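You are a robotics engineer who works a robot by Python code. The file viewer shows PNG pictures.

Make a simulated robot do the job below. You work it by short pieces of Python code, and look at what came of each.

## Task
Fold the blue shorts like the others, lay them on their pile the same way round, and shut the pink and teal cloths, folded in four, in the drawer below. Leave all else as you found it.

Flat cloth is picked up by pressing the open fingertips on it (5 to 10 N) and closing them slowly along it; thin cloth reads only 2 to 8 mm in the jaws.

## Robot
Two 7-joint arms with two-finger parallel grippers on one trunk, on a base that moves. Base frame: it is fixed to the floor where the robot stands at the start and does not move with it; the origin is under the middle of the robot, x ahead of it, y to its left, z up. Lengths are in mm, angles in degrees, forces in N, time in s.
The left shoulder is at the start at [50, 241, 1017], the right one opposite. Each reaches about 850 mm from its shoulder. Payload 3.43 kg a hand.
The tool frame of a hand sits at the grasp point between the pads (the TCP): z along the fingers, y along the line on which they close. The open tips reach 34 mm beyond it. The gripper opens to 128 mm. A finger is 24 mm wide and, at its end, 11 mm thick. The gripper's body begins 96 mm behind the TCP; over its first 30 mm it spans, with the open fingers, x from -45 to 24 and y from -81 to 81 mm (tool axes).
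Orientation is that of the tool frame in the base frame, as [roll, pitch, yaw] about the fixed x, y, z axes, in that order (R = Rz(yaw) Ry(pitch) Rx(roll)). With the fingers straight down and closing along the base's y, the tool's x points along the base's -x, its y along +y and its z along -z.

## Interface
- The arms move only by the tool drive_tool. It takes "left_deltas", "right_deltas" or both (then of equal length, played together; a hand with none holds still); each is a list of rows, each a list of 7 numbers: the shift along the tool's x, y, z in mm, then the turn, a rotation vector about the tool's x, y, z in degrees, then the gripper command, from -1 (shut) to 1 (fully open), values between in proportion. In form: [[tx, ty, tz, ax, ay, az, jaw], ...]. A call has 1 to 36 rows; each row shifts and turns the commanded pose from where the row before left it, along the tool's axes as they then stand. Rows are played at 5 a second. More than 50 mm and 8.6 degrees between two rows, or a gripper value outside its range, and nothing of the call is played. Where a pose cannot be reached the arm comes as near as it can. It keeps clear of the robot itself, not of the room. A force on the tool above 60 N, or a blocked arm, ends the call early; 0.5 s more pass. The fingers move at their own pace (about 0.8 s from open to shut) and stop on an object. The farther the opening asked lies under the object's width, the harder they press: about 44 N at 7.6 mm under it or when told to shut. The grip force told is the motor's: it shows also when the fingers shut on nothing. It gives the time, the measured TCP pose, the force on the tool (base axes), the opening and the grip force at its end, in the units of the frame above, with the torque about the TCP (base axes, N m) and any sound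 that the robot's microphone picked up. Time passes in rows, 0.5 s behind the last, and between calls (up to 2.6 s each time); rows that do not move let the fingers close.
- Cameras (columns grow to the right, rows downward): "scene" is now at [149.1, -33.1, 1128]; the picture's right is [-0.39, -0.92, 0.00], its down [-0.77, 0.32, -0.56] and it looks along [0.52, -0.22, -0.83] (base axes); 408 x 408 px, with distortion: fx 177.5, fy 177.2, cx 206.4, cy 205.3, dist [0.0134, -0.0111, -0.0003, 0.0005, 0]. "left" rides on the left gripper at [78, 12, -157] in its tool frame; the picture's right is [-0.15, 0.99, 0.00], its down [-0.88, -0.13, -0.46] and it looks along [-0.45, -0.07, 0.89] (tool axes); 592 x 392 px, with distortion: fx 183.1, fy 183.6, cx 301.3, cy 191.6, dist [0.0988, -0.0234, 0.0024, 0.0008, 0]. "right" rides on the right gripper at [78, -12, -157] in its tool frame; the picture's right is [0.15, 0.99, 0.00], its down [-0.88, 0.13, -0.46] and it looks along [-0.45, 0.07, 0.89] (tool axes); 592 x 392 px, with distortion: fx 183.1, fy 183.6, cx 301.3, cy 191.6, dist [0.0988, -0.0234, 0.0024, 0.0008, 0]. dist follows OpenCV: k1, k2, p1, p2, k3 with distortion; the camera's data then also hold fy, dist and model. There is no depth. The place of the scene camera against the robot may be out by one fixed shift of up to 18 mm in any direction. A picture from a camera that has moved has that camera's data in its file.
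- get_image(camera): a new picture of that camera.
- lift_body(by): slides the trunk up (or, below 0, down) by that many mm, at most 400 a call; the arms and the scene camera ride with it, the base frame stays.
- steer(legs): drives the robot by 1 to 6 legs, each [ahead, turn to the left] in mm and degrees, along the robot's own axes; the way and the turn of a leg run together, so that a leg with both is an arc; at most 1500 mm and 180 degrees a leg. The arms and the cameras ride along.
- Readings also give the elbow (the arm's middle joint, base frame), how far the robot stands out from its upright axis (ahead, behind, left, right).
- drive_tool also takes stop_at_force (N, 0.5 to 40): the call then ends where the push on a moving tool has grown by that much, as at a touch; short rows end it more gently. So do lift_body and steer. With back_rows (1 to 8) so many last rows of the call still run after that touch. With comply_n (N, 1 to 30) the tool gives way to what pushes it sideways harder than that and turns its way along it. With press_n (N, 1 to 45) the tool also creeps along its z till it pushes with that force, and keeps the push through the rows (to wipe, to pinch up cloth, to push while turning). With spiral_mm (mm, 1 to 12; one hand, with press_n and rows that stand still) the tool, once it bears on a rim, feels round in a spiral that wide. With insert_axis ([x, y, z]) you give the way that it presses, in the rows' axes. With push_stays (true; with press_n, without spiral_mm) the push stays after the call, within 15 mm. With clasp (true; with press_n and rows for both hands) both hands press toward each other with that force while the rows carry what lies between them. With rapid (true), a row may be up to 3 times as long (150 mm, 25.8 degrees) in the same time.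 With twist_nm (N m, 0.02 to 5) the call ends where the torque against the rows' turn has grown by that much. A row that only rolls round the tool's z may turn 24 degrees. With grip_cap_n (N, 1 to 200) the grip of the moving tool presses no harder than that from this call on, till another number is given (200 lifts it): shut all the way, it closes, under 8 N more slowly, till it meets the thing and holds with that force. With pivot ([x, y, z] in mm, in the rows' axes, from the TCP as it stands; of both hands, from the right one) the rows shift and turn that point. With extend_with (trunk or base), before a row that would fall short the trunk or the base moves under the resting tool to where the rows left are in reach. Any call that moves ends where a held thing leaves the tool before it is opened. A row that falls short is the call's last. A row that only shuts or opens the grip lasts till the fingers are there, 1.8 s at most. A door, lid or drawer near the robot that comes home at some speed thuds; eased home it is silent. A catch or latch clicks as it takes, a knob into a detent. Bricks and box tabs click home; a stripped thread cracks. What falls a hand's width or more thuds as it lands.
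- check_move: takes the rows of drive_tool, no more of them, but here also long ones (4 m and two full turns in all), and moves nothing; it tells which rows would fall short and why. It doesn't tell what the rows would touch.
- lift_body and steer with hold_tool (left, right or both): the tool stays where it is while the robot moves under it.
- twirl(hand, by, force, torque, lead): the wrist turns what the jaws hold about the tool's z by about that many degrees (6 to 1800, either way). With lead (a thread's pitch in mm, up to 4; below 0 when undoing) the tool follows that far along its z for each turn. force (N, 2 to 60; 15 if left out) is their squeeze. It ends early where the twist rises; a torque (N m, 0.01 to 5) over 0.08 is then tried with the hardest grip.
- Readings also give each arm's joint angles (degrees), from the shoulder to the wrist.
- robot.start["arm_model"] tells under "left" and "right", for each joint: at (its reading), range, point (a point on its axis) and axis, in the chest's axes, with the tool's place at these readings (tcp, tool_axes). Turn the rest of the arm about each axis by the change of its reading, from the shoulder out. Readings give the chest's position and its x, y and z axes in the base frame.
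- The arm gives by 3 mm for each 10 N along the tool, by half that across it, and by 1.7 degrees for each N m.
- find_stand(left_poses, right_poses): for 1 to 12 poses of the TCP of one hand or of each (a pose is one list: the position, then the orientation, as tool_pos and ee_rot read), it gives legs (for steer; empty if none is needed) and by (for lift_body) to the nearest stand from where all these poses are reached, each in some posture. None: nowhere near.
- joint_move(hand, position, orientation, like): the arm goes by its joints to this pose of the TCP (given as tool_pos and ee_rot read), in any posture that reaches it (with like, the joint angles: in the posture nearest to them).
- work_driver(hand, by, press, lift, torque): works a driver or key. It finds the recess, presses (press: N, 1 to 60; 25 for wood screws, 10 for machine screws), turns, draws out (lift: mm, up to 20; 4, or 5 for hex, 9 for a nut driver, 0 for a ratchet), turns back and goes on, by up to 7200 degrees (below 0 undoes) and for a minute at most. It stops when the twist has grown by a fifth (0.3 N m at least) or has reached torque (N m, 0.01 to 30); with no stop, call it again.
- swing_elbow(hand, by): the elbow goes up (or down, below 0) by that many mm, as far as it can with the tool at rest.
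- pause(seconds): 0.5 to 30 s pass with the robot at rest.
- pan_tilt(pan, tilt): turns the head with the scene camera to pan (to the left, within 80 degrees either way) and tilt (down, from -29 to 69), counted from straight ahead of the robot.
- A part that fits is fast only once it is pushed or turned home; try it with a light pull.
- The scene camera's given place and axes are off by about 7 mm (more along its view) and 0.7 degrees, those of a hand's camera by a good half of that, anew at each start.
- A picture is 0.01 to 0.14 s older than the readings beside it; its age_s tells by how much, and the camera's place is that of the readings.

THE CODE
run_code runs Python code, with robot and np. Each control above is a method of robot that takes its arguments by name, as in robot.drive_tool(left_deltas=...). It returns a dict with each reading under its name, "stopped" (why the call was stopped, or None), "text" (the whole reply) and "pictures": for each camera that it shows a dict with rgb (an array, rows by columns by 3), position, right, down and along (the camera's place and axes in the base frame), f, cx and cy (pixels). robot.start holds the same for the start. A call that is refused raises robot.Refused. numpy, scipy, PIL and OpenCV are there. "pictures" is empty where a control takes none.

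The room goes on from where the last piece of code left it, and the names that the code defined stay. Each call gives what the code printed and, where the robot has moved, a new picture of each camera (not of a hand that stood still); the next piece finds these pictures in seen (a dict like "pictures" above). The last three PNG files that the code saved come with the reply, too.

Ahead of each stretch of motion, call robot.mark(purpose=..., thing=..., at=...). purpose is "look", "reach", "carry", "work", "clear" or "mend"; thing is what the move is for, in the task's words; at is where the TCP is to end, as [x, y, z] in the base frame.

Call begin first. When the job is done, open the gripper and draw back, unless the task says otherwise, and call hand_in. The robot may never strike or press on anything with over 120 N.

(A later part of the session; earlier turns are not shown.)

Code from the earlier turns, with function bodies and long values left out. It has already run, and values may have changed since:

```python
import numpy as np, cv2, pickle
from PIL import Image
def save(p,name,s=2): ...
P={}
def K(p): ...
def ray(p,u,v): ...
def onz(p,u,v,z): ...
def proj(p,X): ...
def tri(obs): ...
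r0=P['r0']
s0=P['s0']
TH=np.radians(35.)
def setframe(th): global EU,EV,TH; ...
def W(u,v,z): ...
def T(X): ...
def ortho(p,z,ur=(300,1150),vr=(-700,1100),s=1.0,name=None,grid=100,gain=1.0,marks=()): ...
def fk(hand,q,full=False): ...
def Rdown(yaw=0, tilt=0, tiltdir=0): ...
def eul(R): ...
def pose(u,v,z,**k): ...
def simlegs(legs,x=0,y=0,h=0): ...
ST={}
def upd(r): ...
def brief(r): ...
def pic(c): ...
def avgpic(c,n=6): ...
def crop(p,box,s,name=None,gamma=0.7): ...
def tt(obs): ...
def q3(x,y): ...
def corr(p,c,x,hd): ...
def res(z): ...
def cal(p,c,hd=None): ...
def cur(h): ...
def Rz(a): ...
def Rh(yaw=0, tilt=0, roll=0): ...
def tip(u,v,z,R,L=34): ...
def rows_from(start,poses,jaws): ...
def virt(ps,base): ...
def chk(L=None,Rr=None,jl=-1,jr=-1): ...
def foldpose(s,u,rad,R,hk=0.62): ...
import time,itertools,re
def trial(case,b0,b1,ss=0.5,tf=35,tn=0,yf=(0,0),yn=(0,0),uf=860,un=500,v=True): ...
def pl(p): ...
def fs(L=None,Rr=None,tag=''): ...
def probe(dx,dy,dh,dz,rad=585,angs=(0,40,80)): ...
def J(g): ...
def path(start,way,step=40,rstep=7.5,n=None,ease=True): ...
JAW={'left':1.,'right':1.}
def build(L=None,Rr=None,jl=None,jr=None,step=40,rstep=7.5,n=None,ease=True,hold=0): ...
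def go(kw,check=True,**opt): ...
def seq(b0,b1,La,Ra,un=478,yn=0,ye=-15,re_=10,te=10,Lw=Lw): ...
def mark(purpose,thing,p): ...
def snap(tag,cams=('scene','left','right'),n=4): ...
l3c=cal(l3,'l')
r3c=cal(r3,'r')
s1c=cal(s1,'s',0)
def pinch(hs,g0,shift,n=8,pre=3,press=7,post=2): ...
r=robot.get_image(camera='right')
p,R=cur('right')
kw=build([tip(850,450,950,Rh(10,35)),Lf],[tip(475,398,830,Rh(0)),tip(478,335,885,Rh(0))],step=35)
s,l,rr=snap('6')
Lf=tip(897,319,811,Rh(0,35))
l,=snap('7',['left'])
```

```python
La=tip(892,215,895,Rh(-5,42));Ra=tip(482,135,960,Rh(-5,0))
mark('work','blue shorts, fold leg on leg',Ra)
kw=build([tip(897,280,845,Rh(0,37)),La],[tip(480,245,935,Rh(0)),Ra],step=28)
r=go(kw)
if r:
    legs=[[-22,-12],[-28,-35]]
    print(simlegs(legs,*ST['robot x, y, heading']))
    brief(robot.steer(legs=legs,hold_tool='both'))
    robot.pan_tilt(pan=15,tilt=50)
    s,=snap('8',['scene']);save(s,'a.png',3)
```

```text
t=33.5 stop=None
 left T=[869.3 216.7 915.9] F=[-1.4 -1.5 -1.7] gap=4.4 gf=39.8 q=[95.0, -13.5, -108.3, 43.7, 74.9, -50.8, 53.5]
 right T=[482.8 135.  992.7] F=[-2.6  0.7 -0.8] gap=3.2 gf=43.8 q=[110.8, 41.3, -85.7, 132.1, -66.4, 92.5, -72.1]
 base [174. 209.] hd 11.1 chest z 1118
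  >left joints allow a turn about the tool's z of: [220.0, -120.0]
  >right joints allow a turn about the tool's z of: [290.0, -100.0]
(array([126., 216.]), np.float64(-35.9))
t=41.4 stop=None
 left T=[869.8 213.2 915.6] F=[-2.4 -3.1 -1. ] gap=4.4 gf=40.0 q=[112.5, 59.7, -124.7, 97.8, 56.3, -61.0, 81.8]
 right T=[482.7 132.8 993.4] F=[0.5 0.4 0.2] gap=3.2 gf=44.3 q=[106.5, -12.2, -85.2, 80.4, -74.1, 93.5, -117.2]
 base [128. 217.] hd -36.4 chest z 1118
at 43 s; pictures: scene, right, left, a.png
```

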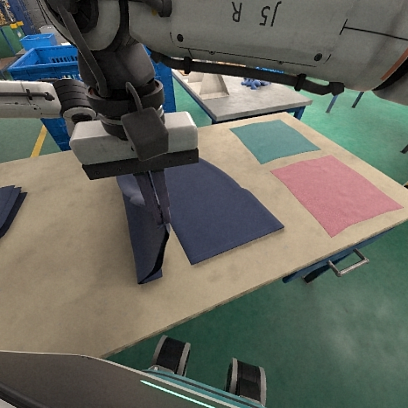

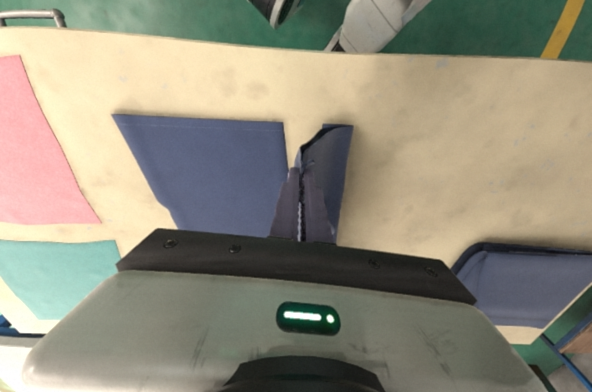

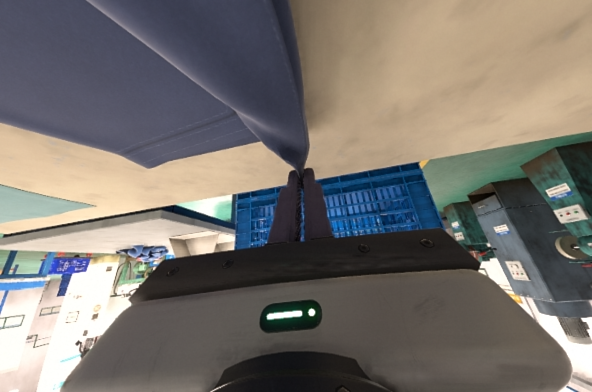

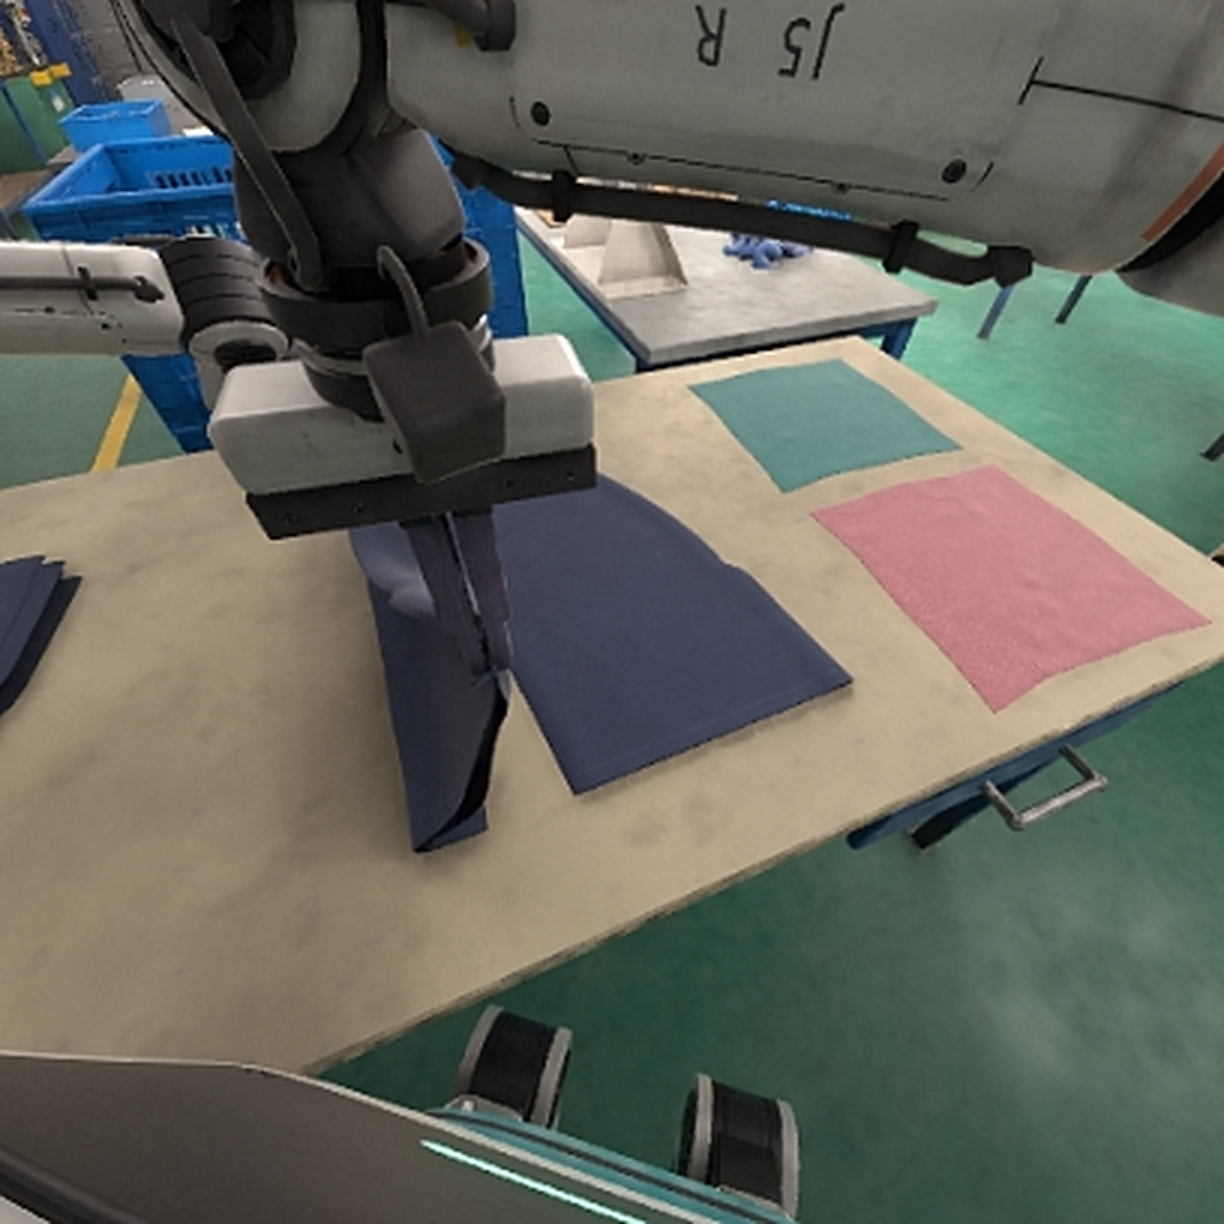

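```python
l,rr=snap('8',['left','right'])
a=ortho(s,797,ur=(380,1000),vr=(-250,300),s=1.3,grid=50)
b=ortho(rr,797,ur=(380,1000),vr=(-250,300),s=1.3,grid=50)
c=ortho(l,799,ur=(380,1000),vr=(-250,300),s=1.3,grid=50)
Image.fromarray(np.hstack([a,b,c])).save('a.png')
```

```text
at 43 s; pictures: none, as the robot has not moved
```

View /workdir/runs/start0/a.png

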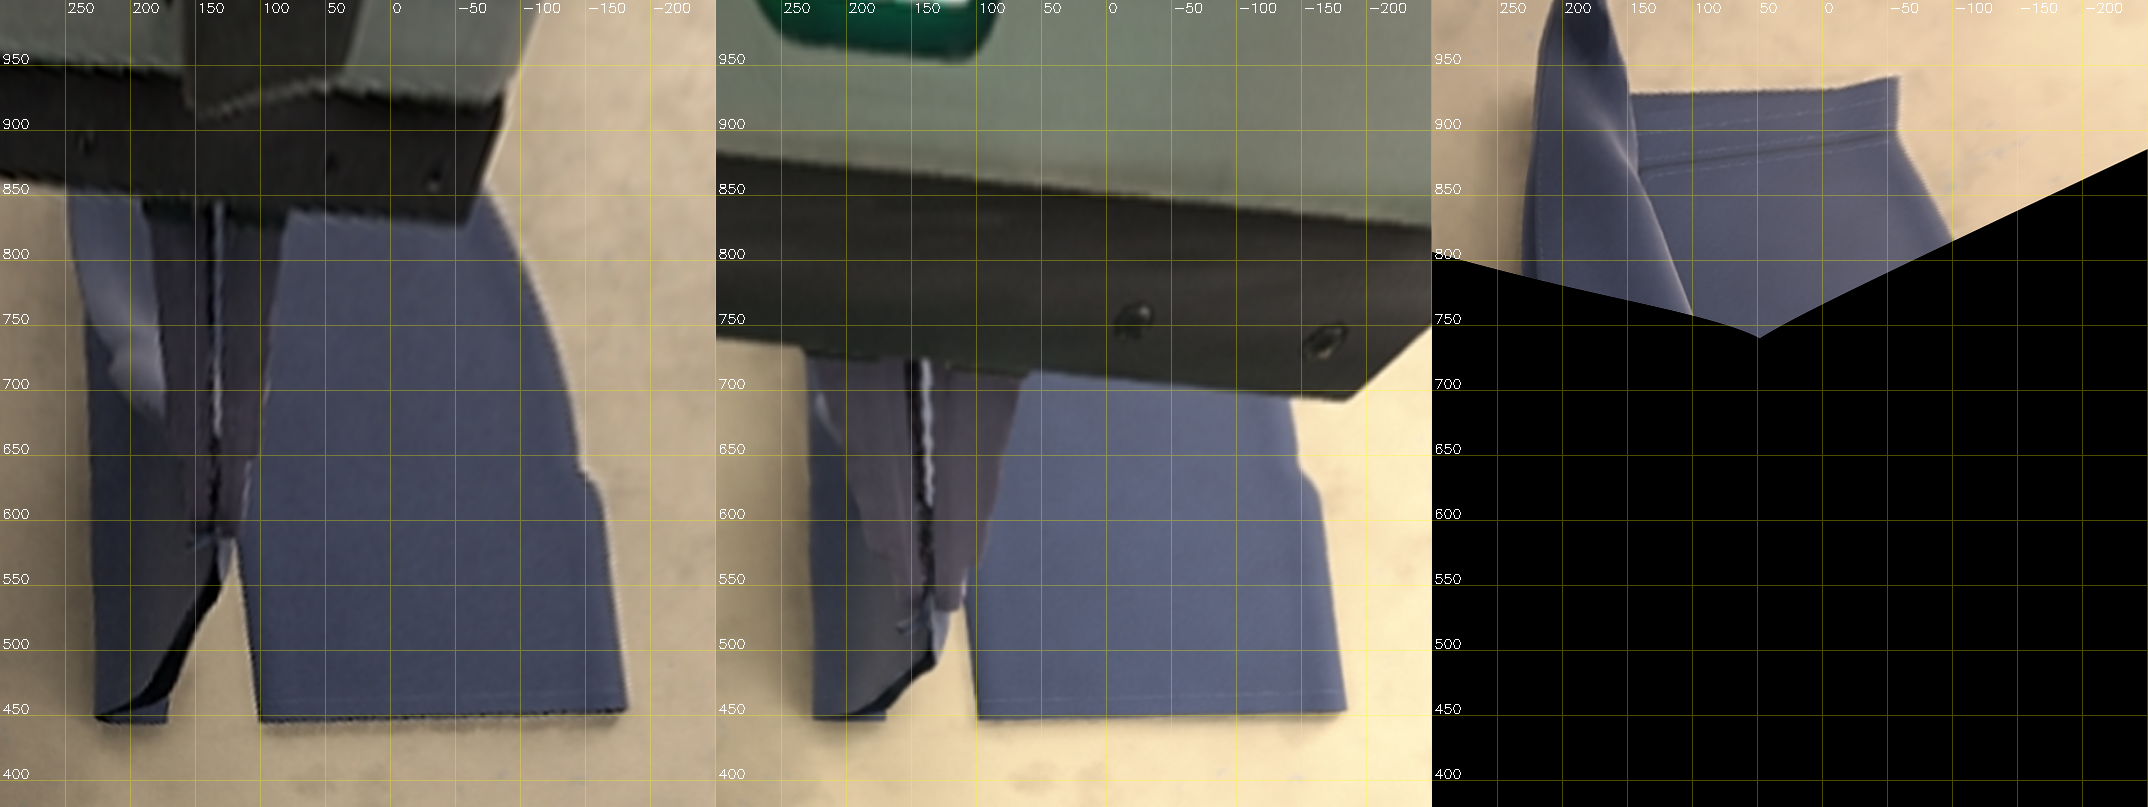

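```python
Le=tip(904,-16,824,Rh(-5,35,8));Re=tip(481,-141,820,Rh(-5,8,18))
Lp=[tip(898,130,925,Rh(-7,38)),tip(902,50,892,Rh(-7,36,4)),Le]
Rp=[tip(482,45,985,Rh(-5,3,3)),tip(481,-62,925,Rh(-5,6,10)),Re]
print(chk(Lp+[tip(904,-70,830,Rh(-10,38,5))],Rp+[tip(481,-200,826,Rh(-5,8,18))])['text'])
mark('work','blue shorts, fold leg on leg',Re)
r=go(build(Lp,Rp,step=25))
if r:
    s,l,rr=snap('9');save(s,'a.png',3)
    a=ortho(s,803,ur=(380,1000),vr=(-250,300),s=1.1,grid=50)
    b=ortho(rr,803,ur=(380,1000),vr=(-250,300),s=1.1,grid=50)
    c=ortho(l,803,ur=(380,1000),vr=(-250,300),s=1.1,grid=50)
    Image.fromarray(np.hstack([a,b,c])).save('b.png')
```

```text
left hand would fall short: row 4 (row 4: the arm is stretched; short by 36.0 mm and 5.0 degrees; no clear posture reaches the last pose from here; it does with the base 100.0 mm ahead and 0.0 to the left; it does with the tool turned by [-6.0, -26.0, -15.0] degrees about the base axes; with extend_with the robot looks for a place from which the rows are in reach)
t=47.2 stop=None
 left T=[884.1 -18.8 851.5] F=[-4.3 -0.7 -0.1] gap=4.4 gf=39.4 q=[86.3, 0.9, -113.7, 18.2, 77.0, -64.2, 61.0]
 right T=[ 475.9 -150.6  852.5] F=[-1.4  1.8  1.4] gap=3.2 gf=43.6 q=[81.9, 33.8, -86.2, 88.3, -83.2, 75.1, -160.0]
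 base [128. 217.] hd -36.4 chest z 1119
  >left joints allow a turn about the tool's z of: [230.0, -120.0]
  >right joints allow a turn about the tool's z of: [360.0, -10.0]
at 47 s; pictures: scene, right, left, a.png, b.png
```

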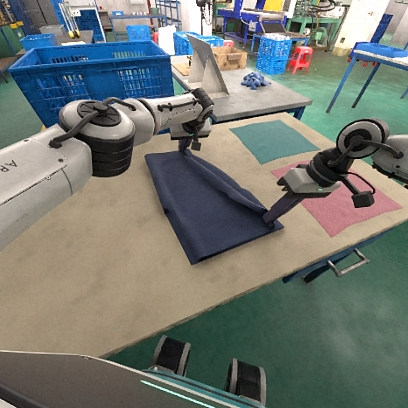

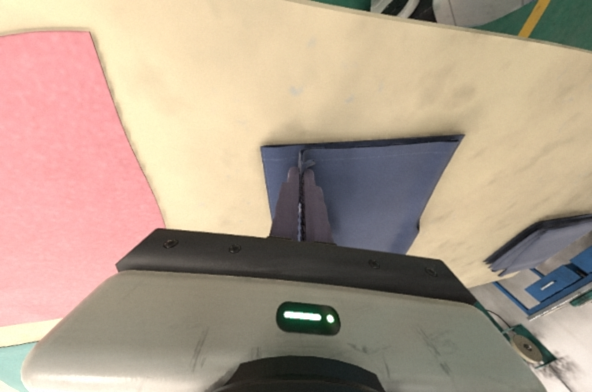

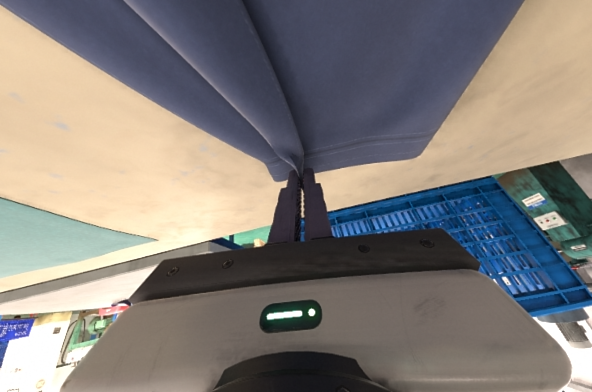

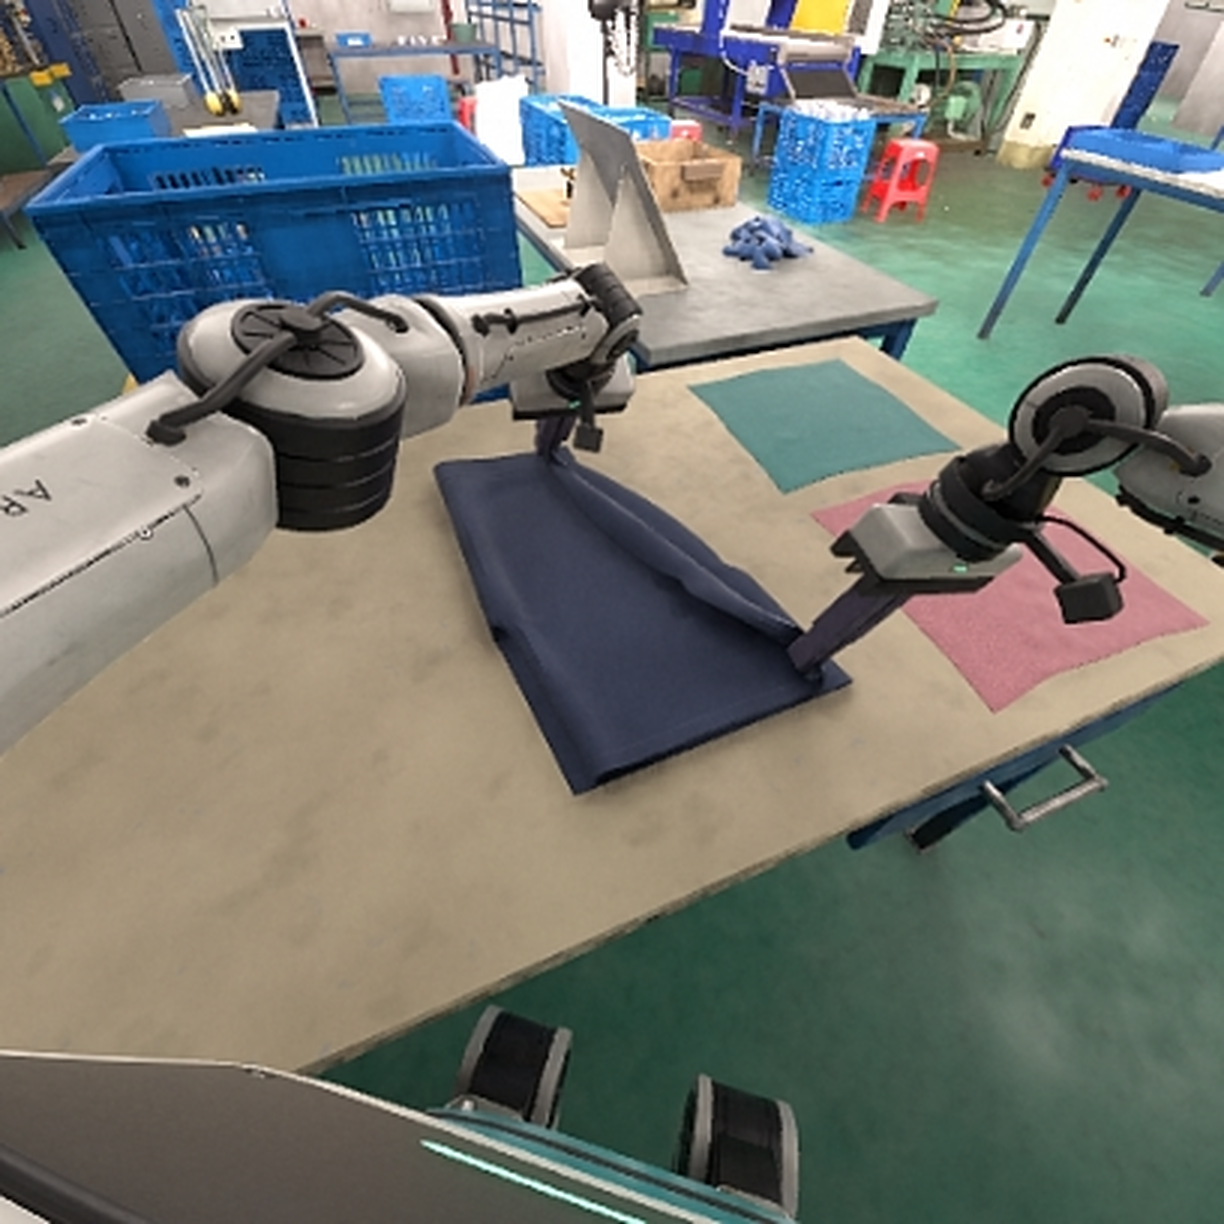

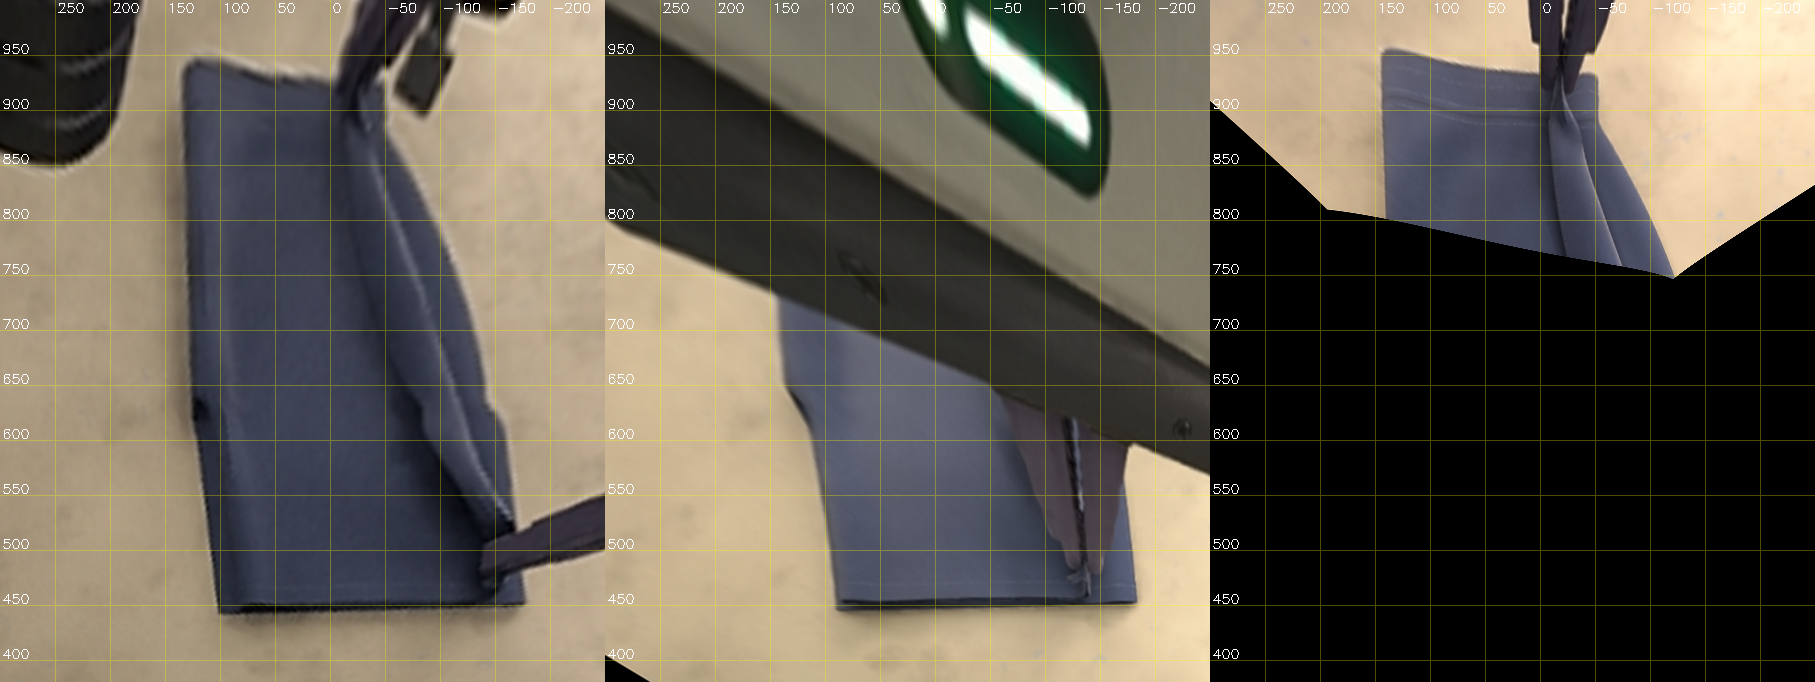

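```python
Lp=[tip(903,-45,824,Rh(-12,37,0)),tip(901,-78,828,Rh(-20,40,-5)),tip(860,-70,900,Rh(-20,40,-5))]
Rp=[tip(481,-175,820,Rh(-5,8,15)),tip(481,-212,822,Rh(-5,8,10)),tip(520,-215,900,Rh(-5,8,0))]
JAW['left']=JAW['right']=J(30)
kw=build(Lp,Rp,step=18)
for k in kw: kw[k]=[[0,0,0,0,0,0,J(30)]]*3+kw[k]
mark('clear','blue shorts',Rp[-1])
r=go(kw)
if r:
    s,l,rr=snap('10');save(s,'a.png',3)
    a=ortho(s,803,ur=(380,1000),vr=(-250,300),s=1.1,grid=50)
    b=ortho(rr,803,ur=(380,1000),vr=(-250,300),s=1.1,grid=50)
    c=ortho(l,803,ur=(380,1000),vr=(-250,300),s=1.1,grid=50)
    Image.fromarray(np.hstack([a,b,c])).save('b.png')
```

```text
t=51.0 stop=None
 left T=[841.5 -60.9 926.1] F=[-2.2 -1.9 -0.6] gap=29.6 gf=0.0 q=[101.5, 21.3, -115.4, 62.6, 73.8, -52.2, 67.6]
 right T=[ 515.4 -215.1  933.2] F=[-1.5 -0.2 -0.6] gap=30.3 gf=0.1 q=[94.2, 25.2, -87.6, 76.2, -89.4, 87.4, -160.3]
 base [128. 217.] hd -36.4 chest z 1118
  >left joints allow a turn about the tool's z of: [240.0, -110.0]
  >right joints allow a turn about the tool's z of: [330.0, -10.0]
at 51 s; pictures: scene, right, left, a.png, b.png
```

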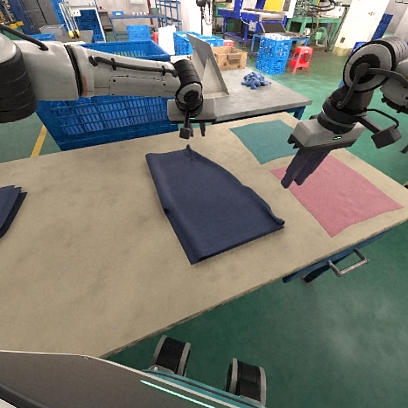

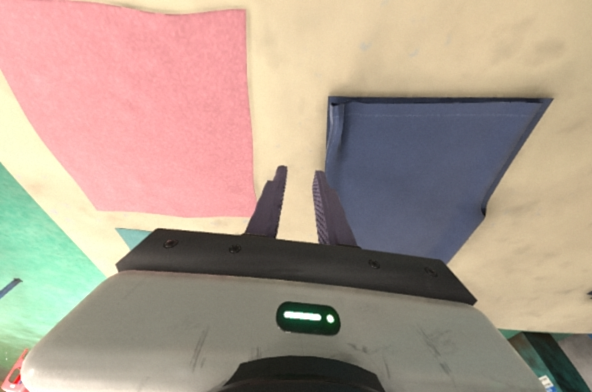

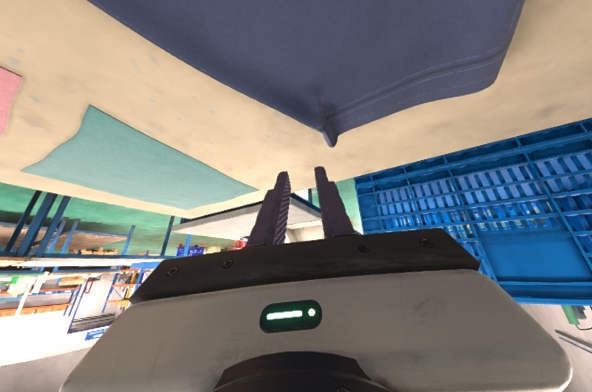

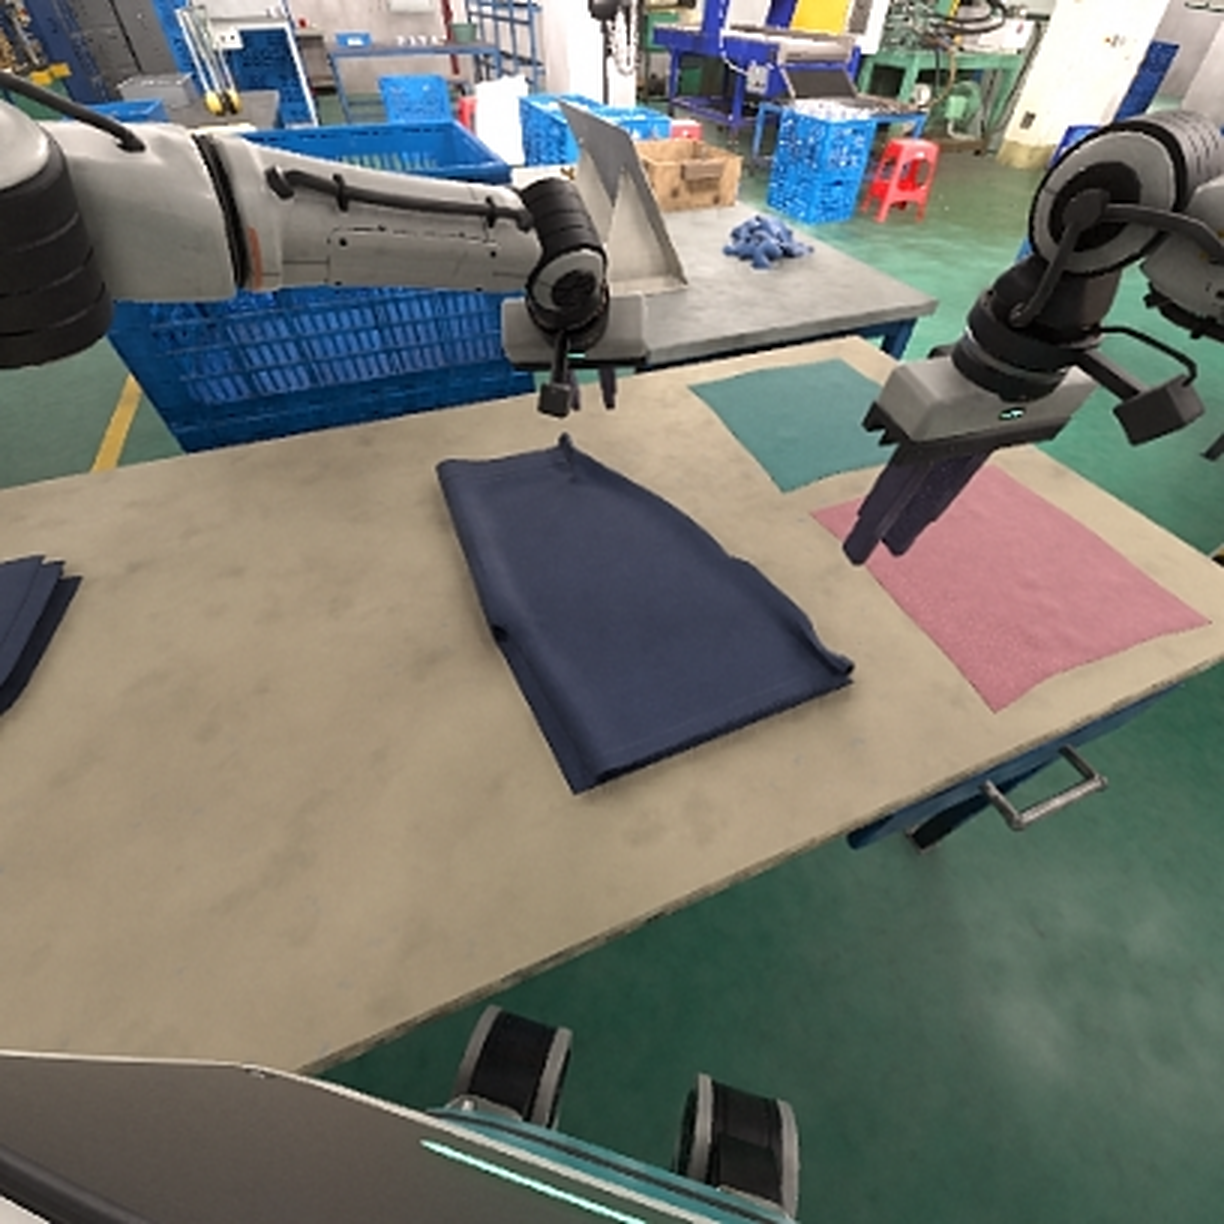

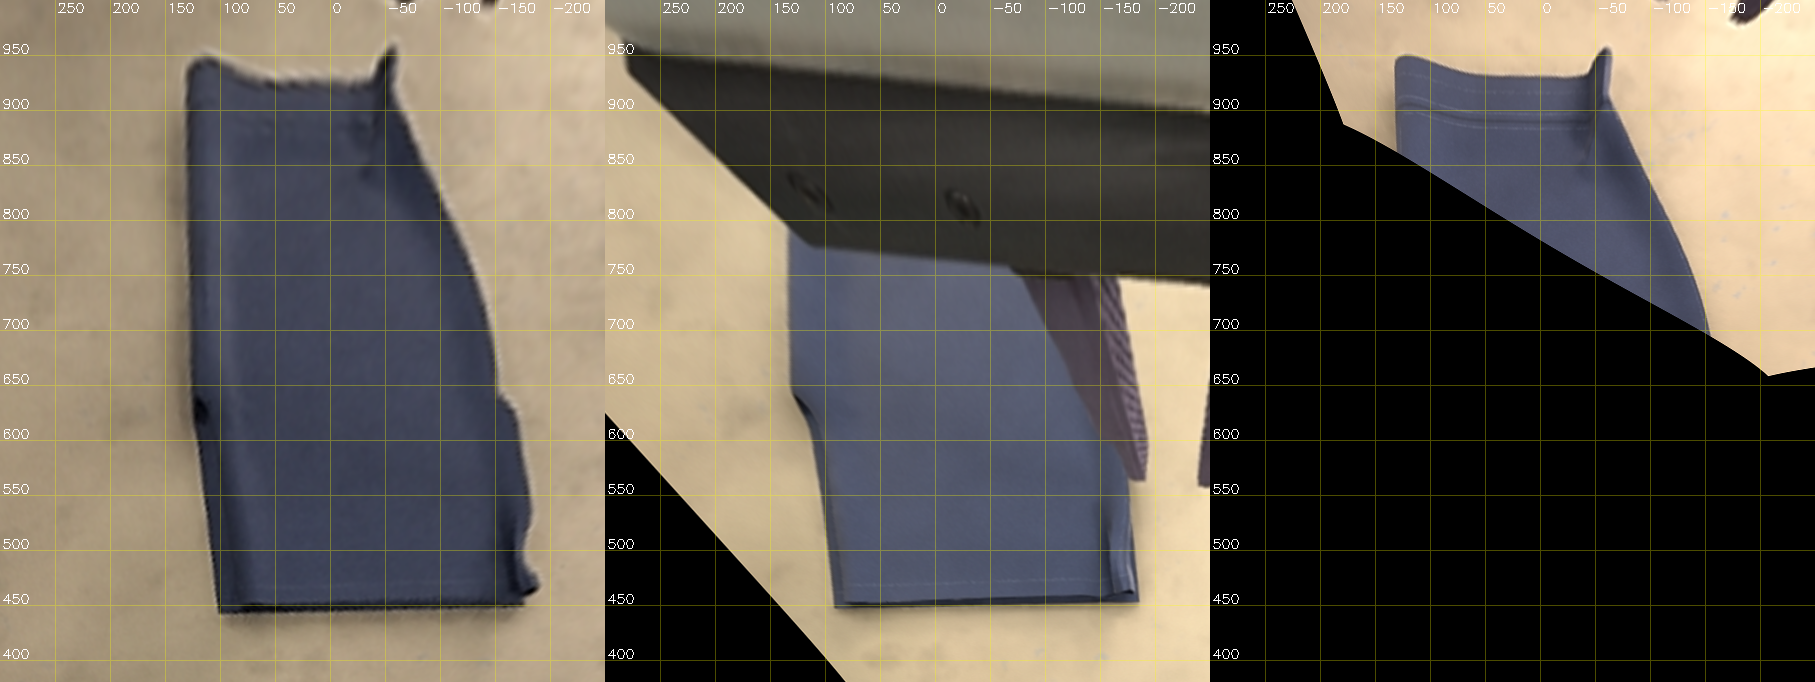

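```python
def Rf(fwd=0,yaw=0):
    # closing along u, camera on the left side; fingers tilted forward by fwd
    return Rh(-90+yaw,0,fwd)
print(T(Rf(40)[:,2]).round(2),T(Rf(40)[:,1]).round(2),T(Rf(40)[:,0]).round(2))
def short(t): return re.findall(r'(\w+) hand would fall short: row ([\d, ]+)\(row \d+: ([^;]+); short by ([\d.]+)',t) or t
for hd in(-20,-14,-8):
    b=(128,217,hd)
    Ls=[tip(652,95,880,Rf()),tip(652,95,803,Rf()),tip(640,95,950,Rf()),tip(620,95,1110,Rf(15))]
    Rs=[tip(652,-125,880,Rf()),tip(652,-125,803,Rf()),tip(640,-125,950,Rf()),tip(620,-125,1110,Rf(15))]
    print(hd,short(chk(virt(Ls,b),virt(Rs,b))['text']))
layL=[tip(970,806,1115,Rf(50)),tip(860,806,1020,Rf(50)),tip(770,806,920,Rf(50)),tip(735,806,840,Rf(55))]
layR=[(p+EV*-220,R) for p,R in layL]
fs(layL,layR,'lay')
fs(layL[1:],layR[1:],'lay')
fs(layL[:1],layR[:1],'lay')
print('leg',tt([(cal(s0,'s',0),*q3(636,680)),(cal(r0,'r'),*q3(832,450)),(s1c,*q3(975,1070))]))
for dh in(-10,-15,-30,-45,-60): print(dh,probe(0,0,dh,0,560))
crop(s,(170,130,300,240),9,'a.png')
```

```text
[ 0.64  0.   -0.77] [0.77 0.   0.64] [-0.  1.  0.]
-20 every row is in reach
-14 every row is in reach
-8 every row is in reach
lay None None None
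lay [[0.0, -63.4], [-335.4, 0.0], [0.0, 93.4]] 0.0 (array([185., 547.]), np.float64(-6.4))
lay [[0.0, -81.9], [-1060.7, 0.0], [0.0, 66.9]] 100.0 (array([ 630., 1151.]), np.float64(-51.4))
leg (array([ 373. , -644.7,  -12.4]), [[1.1, -0.3], [0.6, 0.1], [-1.1, -0.8]])
-10 None
-15 ((array([128., 217.]), np.float64(-51.4)), -100.0)
-30 ((array([128., 217.]), np.float64(-66.4)), -100.0)
-45 None
-60 ((array([99., 52.]), np.float64(-96.4)), 0.0)
at 51 s; pictures: scene, a.png
```

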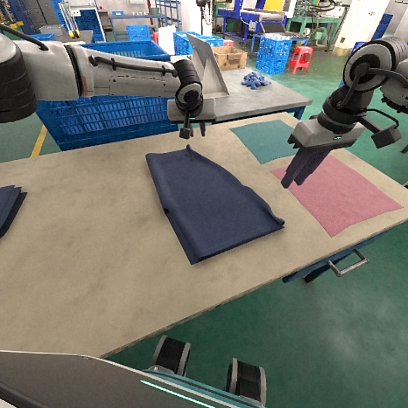

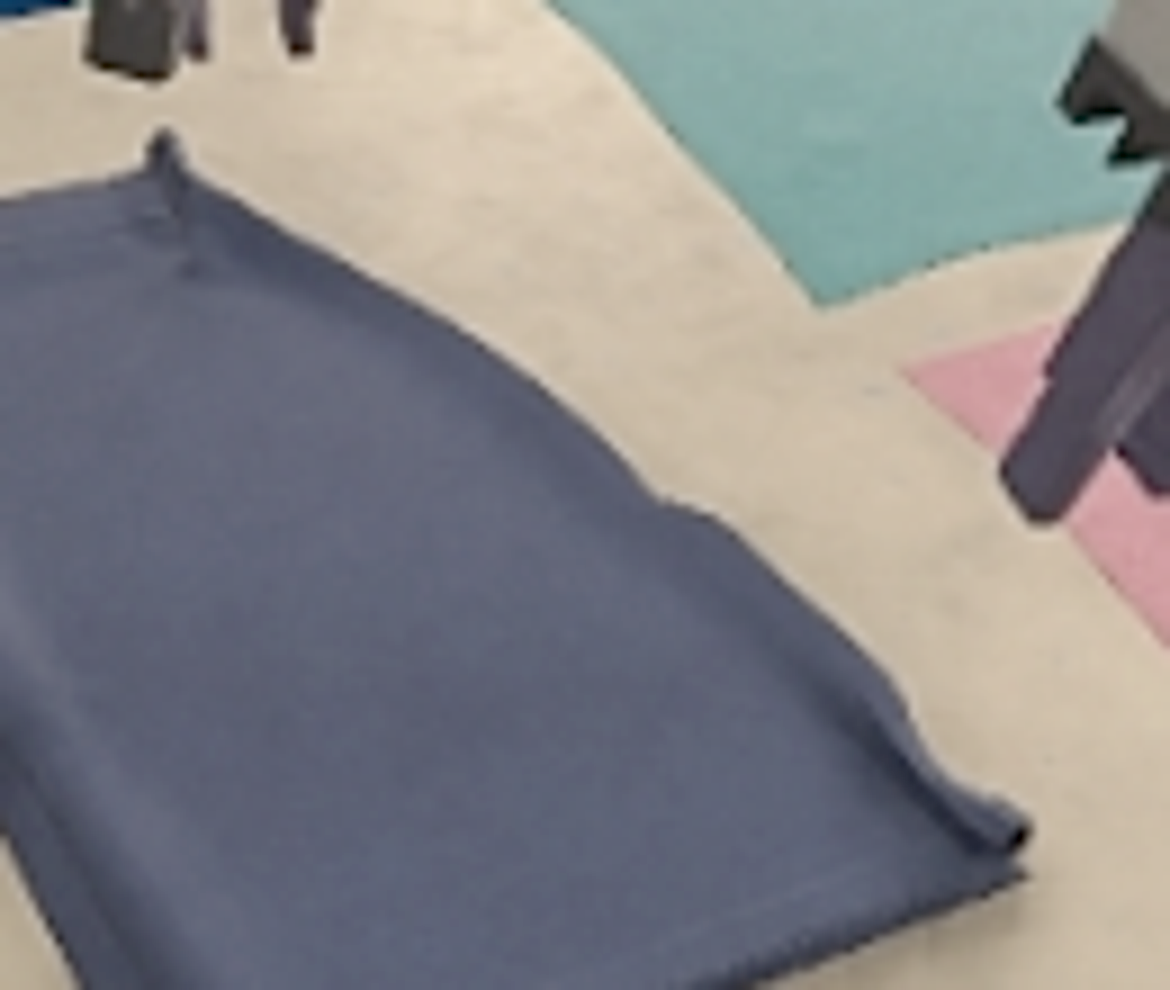

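```python
def probeT(u,v,h,dz=0):
    x,y,hd=ST['robot x, y, heading'];d=Rz(-hd)@(W(u,v,0)-[x,y,0]);dx,dy=np.round(d[:2]/75)*75
    dh=round((h+np.degrees(TH)-hd)/15)*15
    tgt=T(np.array([x,y,0])+Rz(hd)@[dx,dy,0])[:2].round()
    return (tgt,round(hd+dh-np.degrees(TH))),probe(dx,dy,dh,dz,560)
for u,v in[(185,547),(170,650),(200,700),(140,600),(230,610),(160,750)]:
    for h in(-6,9): print(probeT(u,v,h))
for b in[(185,550,8),(185,600,5),(185,650,0)]:
  for t0 in(55,70):
    layL=[tip(700,806,1130,Rf(30)),tip(970,806,1115,Rf(t0)),tip(860,806,1020,Rf(55)),tip(770,806,920,Rf(52)),tip(735,806,840,Rf(55)),tip(670,806,850,Rf(50))]
    layR=[(p+EV*-220,R) for p,R in layL]
    print(b,t0,short(chk(virt([tip(652,95,880,Rf())],(128,217,-14))+virt(layL,b),virt([tip(652,-125,880,Rf())],(128,217,-14))+virt(layR,b))['text']))
```

```text
((array([185., 547.]), -6), ((array([185., 547.]), np.float64(-6.4)), 0.0))
((array([185., 547.]), 9), None)
((array([169., 652.]), -6), None)
((array([169., 652.]), 9), None)
((array([214., 713.]), -6), None)
((array([214., 713.]), 9), None)
((array([125., 592.]), -6), ((array([124., 592.]), np.float64(-6.4)), 0.0))
((array([125., 592.]), 9), None)
((array([229., 608.]), -6), None)
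((array([229., 608.]), 9), None)
((array([153., 757.]), -6), None)
((array([153., 757.]), 9), None)
(185, 550, 8) 55 every row is in reach
(185, 550, 8) 70 every row is in reach
(185, 600, 5) 55 every row is in reach
(185, 600, 5) 70 every row is in reach
(185, 650, 0) 55 every row is in reach
(185, 650, 0) 70 every row is in reach
at 51 s; pictures: scene
```

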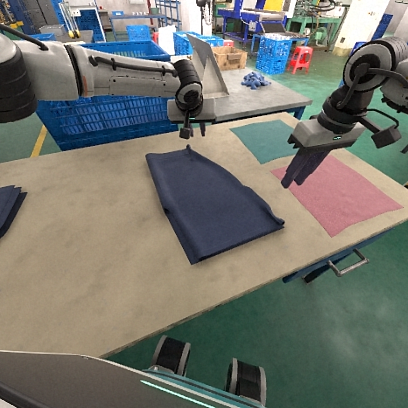

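```python
Lh=tip(652,95,860,Rf());Rh_=tip(652,-125,860,Rf())
mark('reach','blue shorts, cross-fold line',Lh)
brief(robot.steer(legs=[[0,22]]))
r=go(build([tip(720,140,895,Rh(-60,10)),Lh],[Rh_],jl=J(62),jr=J(62),rstep=8.2))
if r:
    s,l,rr=snap('11');save(s,'a.png',3)
    a=ortho(s,803,ur=(380,1000),vr=(-250,300),s=1.1,grid=50)
    b=ortho(rr,803,ur=(380,1000),vr=(-250,300),s=1.1,grid=50)
    c=ortho(l,803,ur=(380,1000),vr=(-250,300),s=1.1,grid=50)
    Image.fromarray(np.hstack([a,b,c])).save('b.png')
```

```text
t=52.9 stop=None
 left T=[893.6 228.4 926. ] F=[-1.  -3.2  0.1] gap=29.6 gf=0.1 q=[101.4, 21.3, -115.2, 62.4, 73.9, -52.3, 67.3]
 right T=[648.7 -37.4 932.9] F=[-0.2  1.  -0.2] gap=30.3 gf=0.1 q=[94.2, 25.2, -87.6, 76.3, -89.5, 87.3, -160.3]
 base [124. 216.] hd -14.1 chest z 1118
t=56.8 stop=None
 left T=[651.8  94.8 894.1] F=[-0.6  0.8 -0.1] gap=61.5 gf=0.1 q=[99.5, 5.6, -103.9, 64.4, 104.1, -82.4, -18.9]
 right T=[ 652.4 -125.4  893.2] F=[-1.2  2.9  0.3] gap=62.2 gf=0.1 q=[91.1, 25.9, -89.7, 61.7, -89.7, 91.2, -68.6]
 base [124. 216.] hd -14.1 chest z 1117
  >left joints allow a turn about the tool's z of: [150.0, -200.0]
  >right joints allow a turn about the tool's z of: [240.0, -100.0]
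at 57 s; pictures: scene, right, left, a.png, b.png
```

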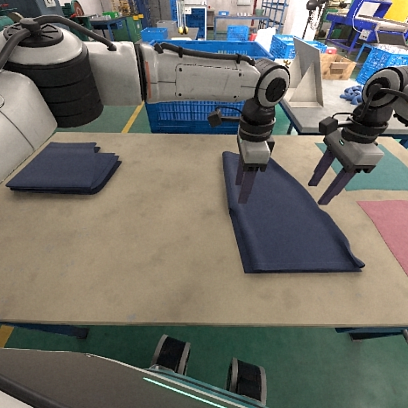

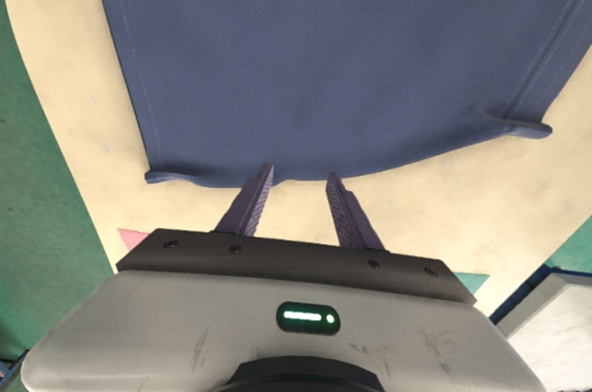

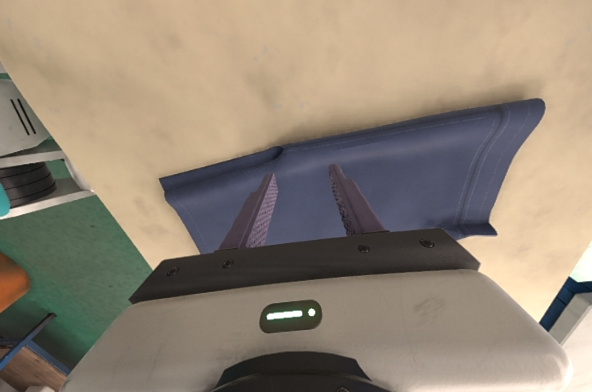

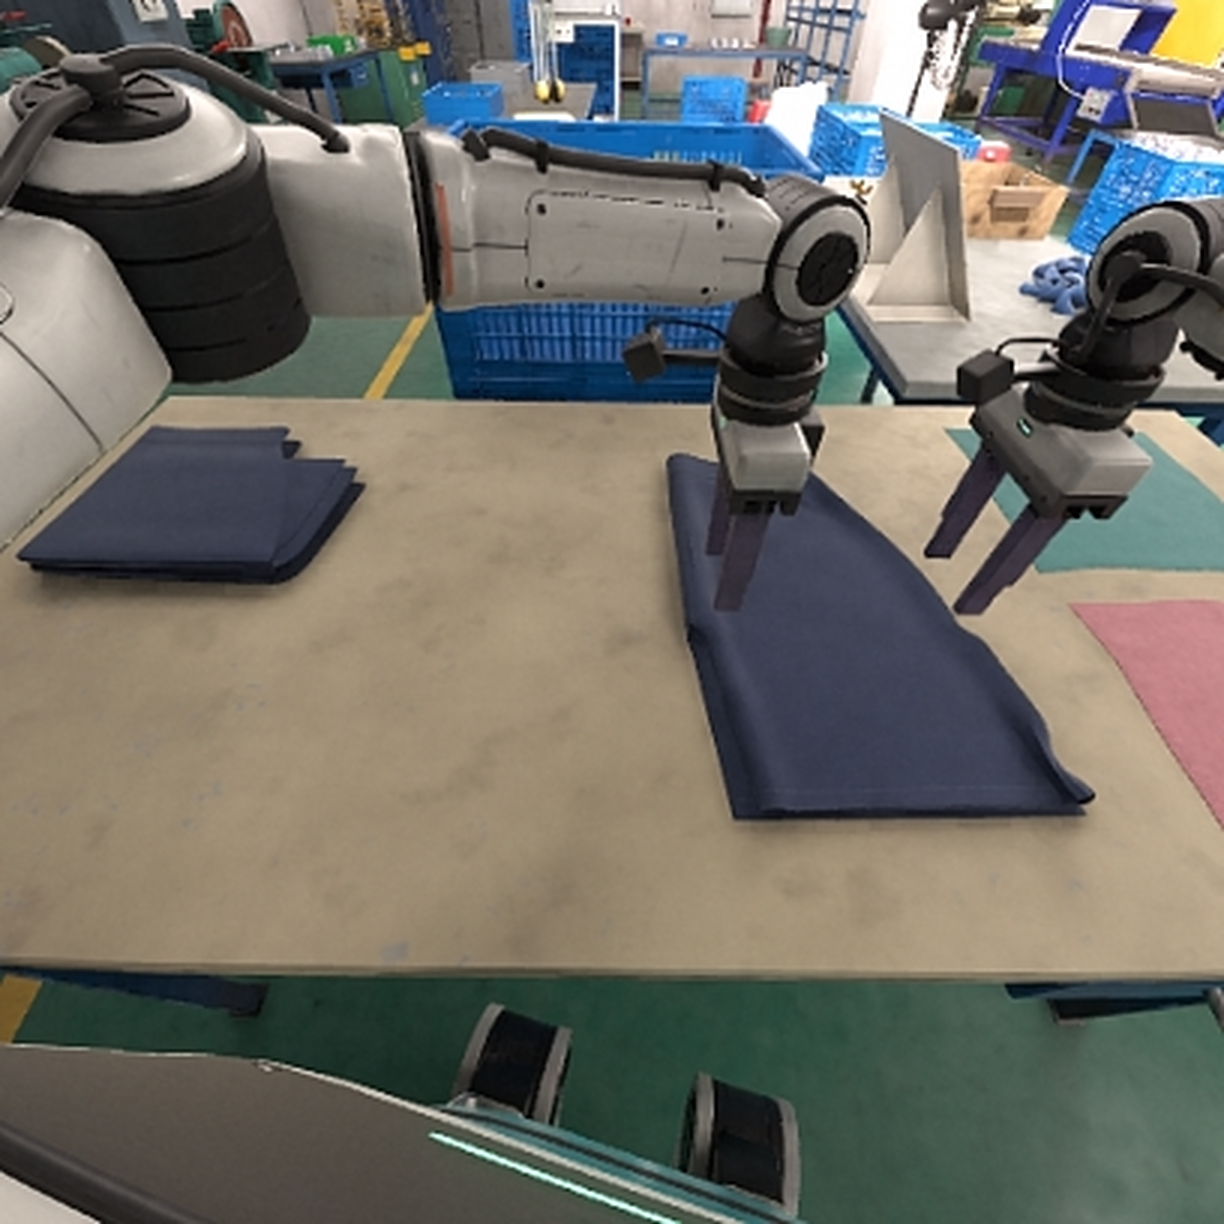

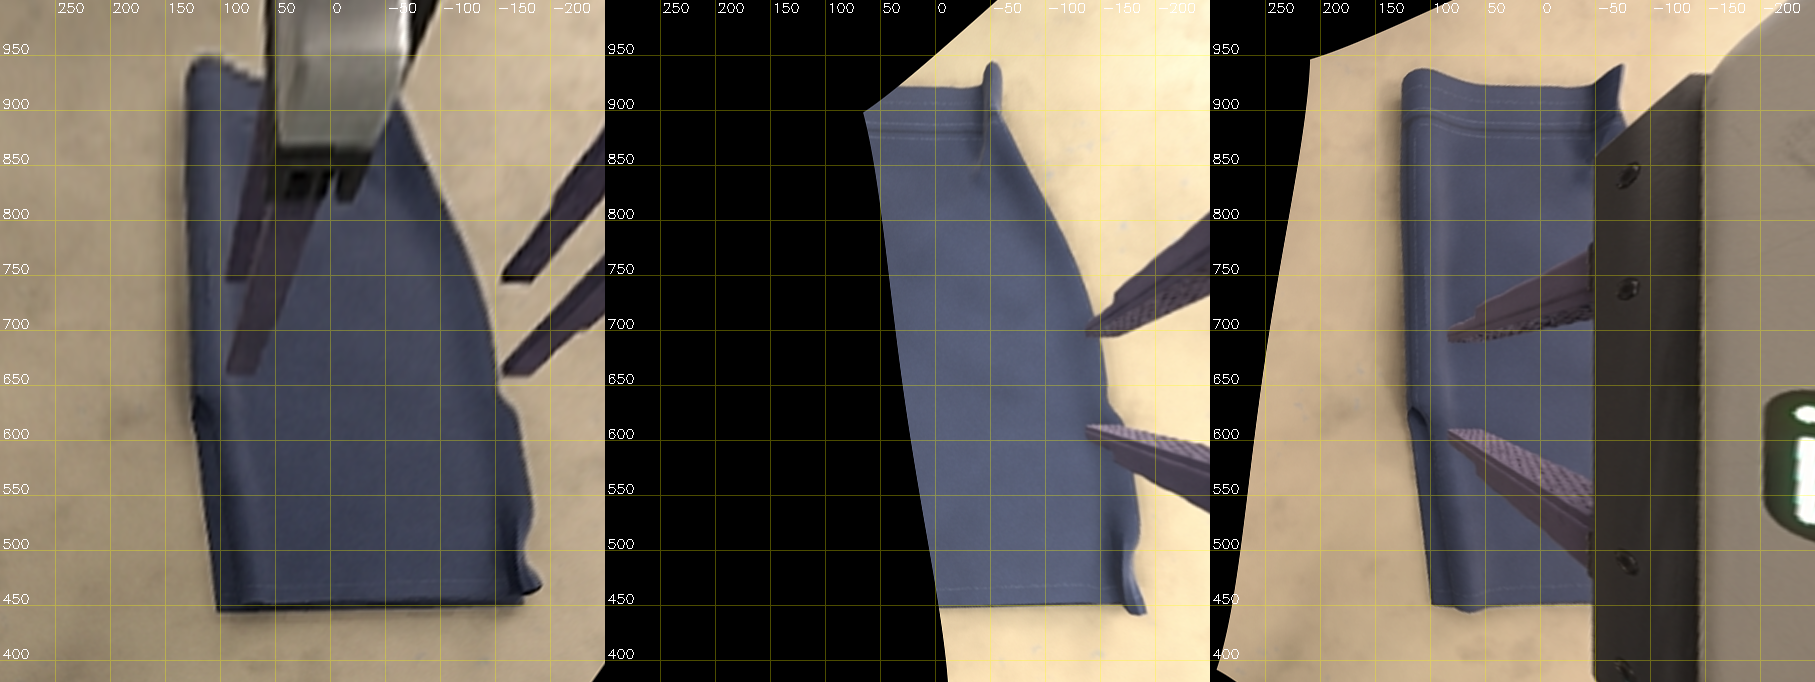

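```python
Lh=tip(652,92,812,Rf());Rh_=tip(652,-120,812,Rf())
mark('reach','blue shorts, cross-fold line',Lh)
go(build([Lh],[Rh_],step=25))
pinch(['left','right'],{'left':62,'right':62},{'left':0,'right':0},pre=4,n=10,press=8,post=3)
s,l,rr=snap('12');crop(s,(200,130,390,290),6,'a.png')
Image.fromarray(np.hstack([crop(l,(200,90,420,260),4),crop(rr,(200,90,420,260),4)])).save('b.png')
```

```text
t=58.1 stop=None
 left T=[651.8  92.2 845.5] F=[-0.7 -0.1  0.9] gap=61.5 gf=0.0 q=[95.5, 4.0, -107.3, 62.7, 102.7, -78.0, -19.1]
 right T=[ 652.1 -119.6  846.9] F=[-0.8 -0.8  1.5] gap=62.2 gf=0.0 q=[86.8, 25.5, -90.7, 61.6, -91.3, 86.7, -68.3]
 base [124. 216.] hd -14.1 chest z 1117
  >left joints allow a turn about the tool's z of: [150.0, -200.0]
  >right joints allow a turn about the tool's z of: [240.0, -100.0]
t=66.8 stop=None
 left T=[652.   91.  839.4] F=[-0.3 -1.6  8.2] gap=8.7 gf=22.5 q=[94.4, 3.9, -106.9, 62.3, 101.7, -77.4, -19.2]
 right T=[ 651.7 -119.1  839.3] F=[-1.1  0.2  8.1] gap=8.2 gf=24.9 q=[85.9, 25.4, -90.9, 61.5, -91.7, 85.7, -68.0]
 base [124. 216.] hd -14.1 chest z 1117
  >left joints allow a turn about the tool's z of: [150.0, -200.0]
  >right joints allow a turn about the tool's z of: [240.0, -100.0]
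at 67 s; pictures: scene, right, left, a.png, b.png
```

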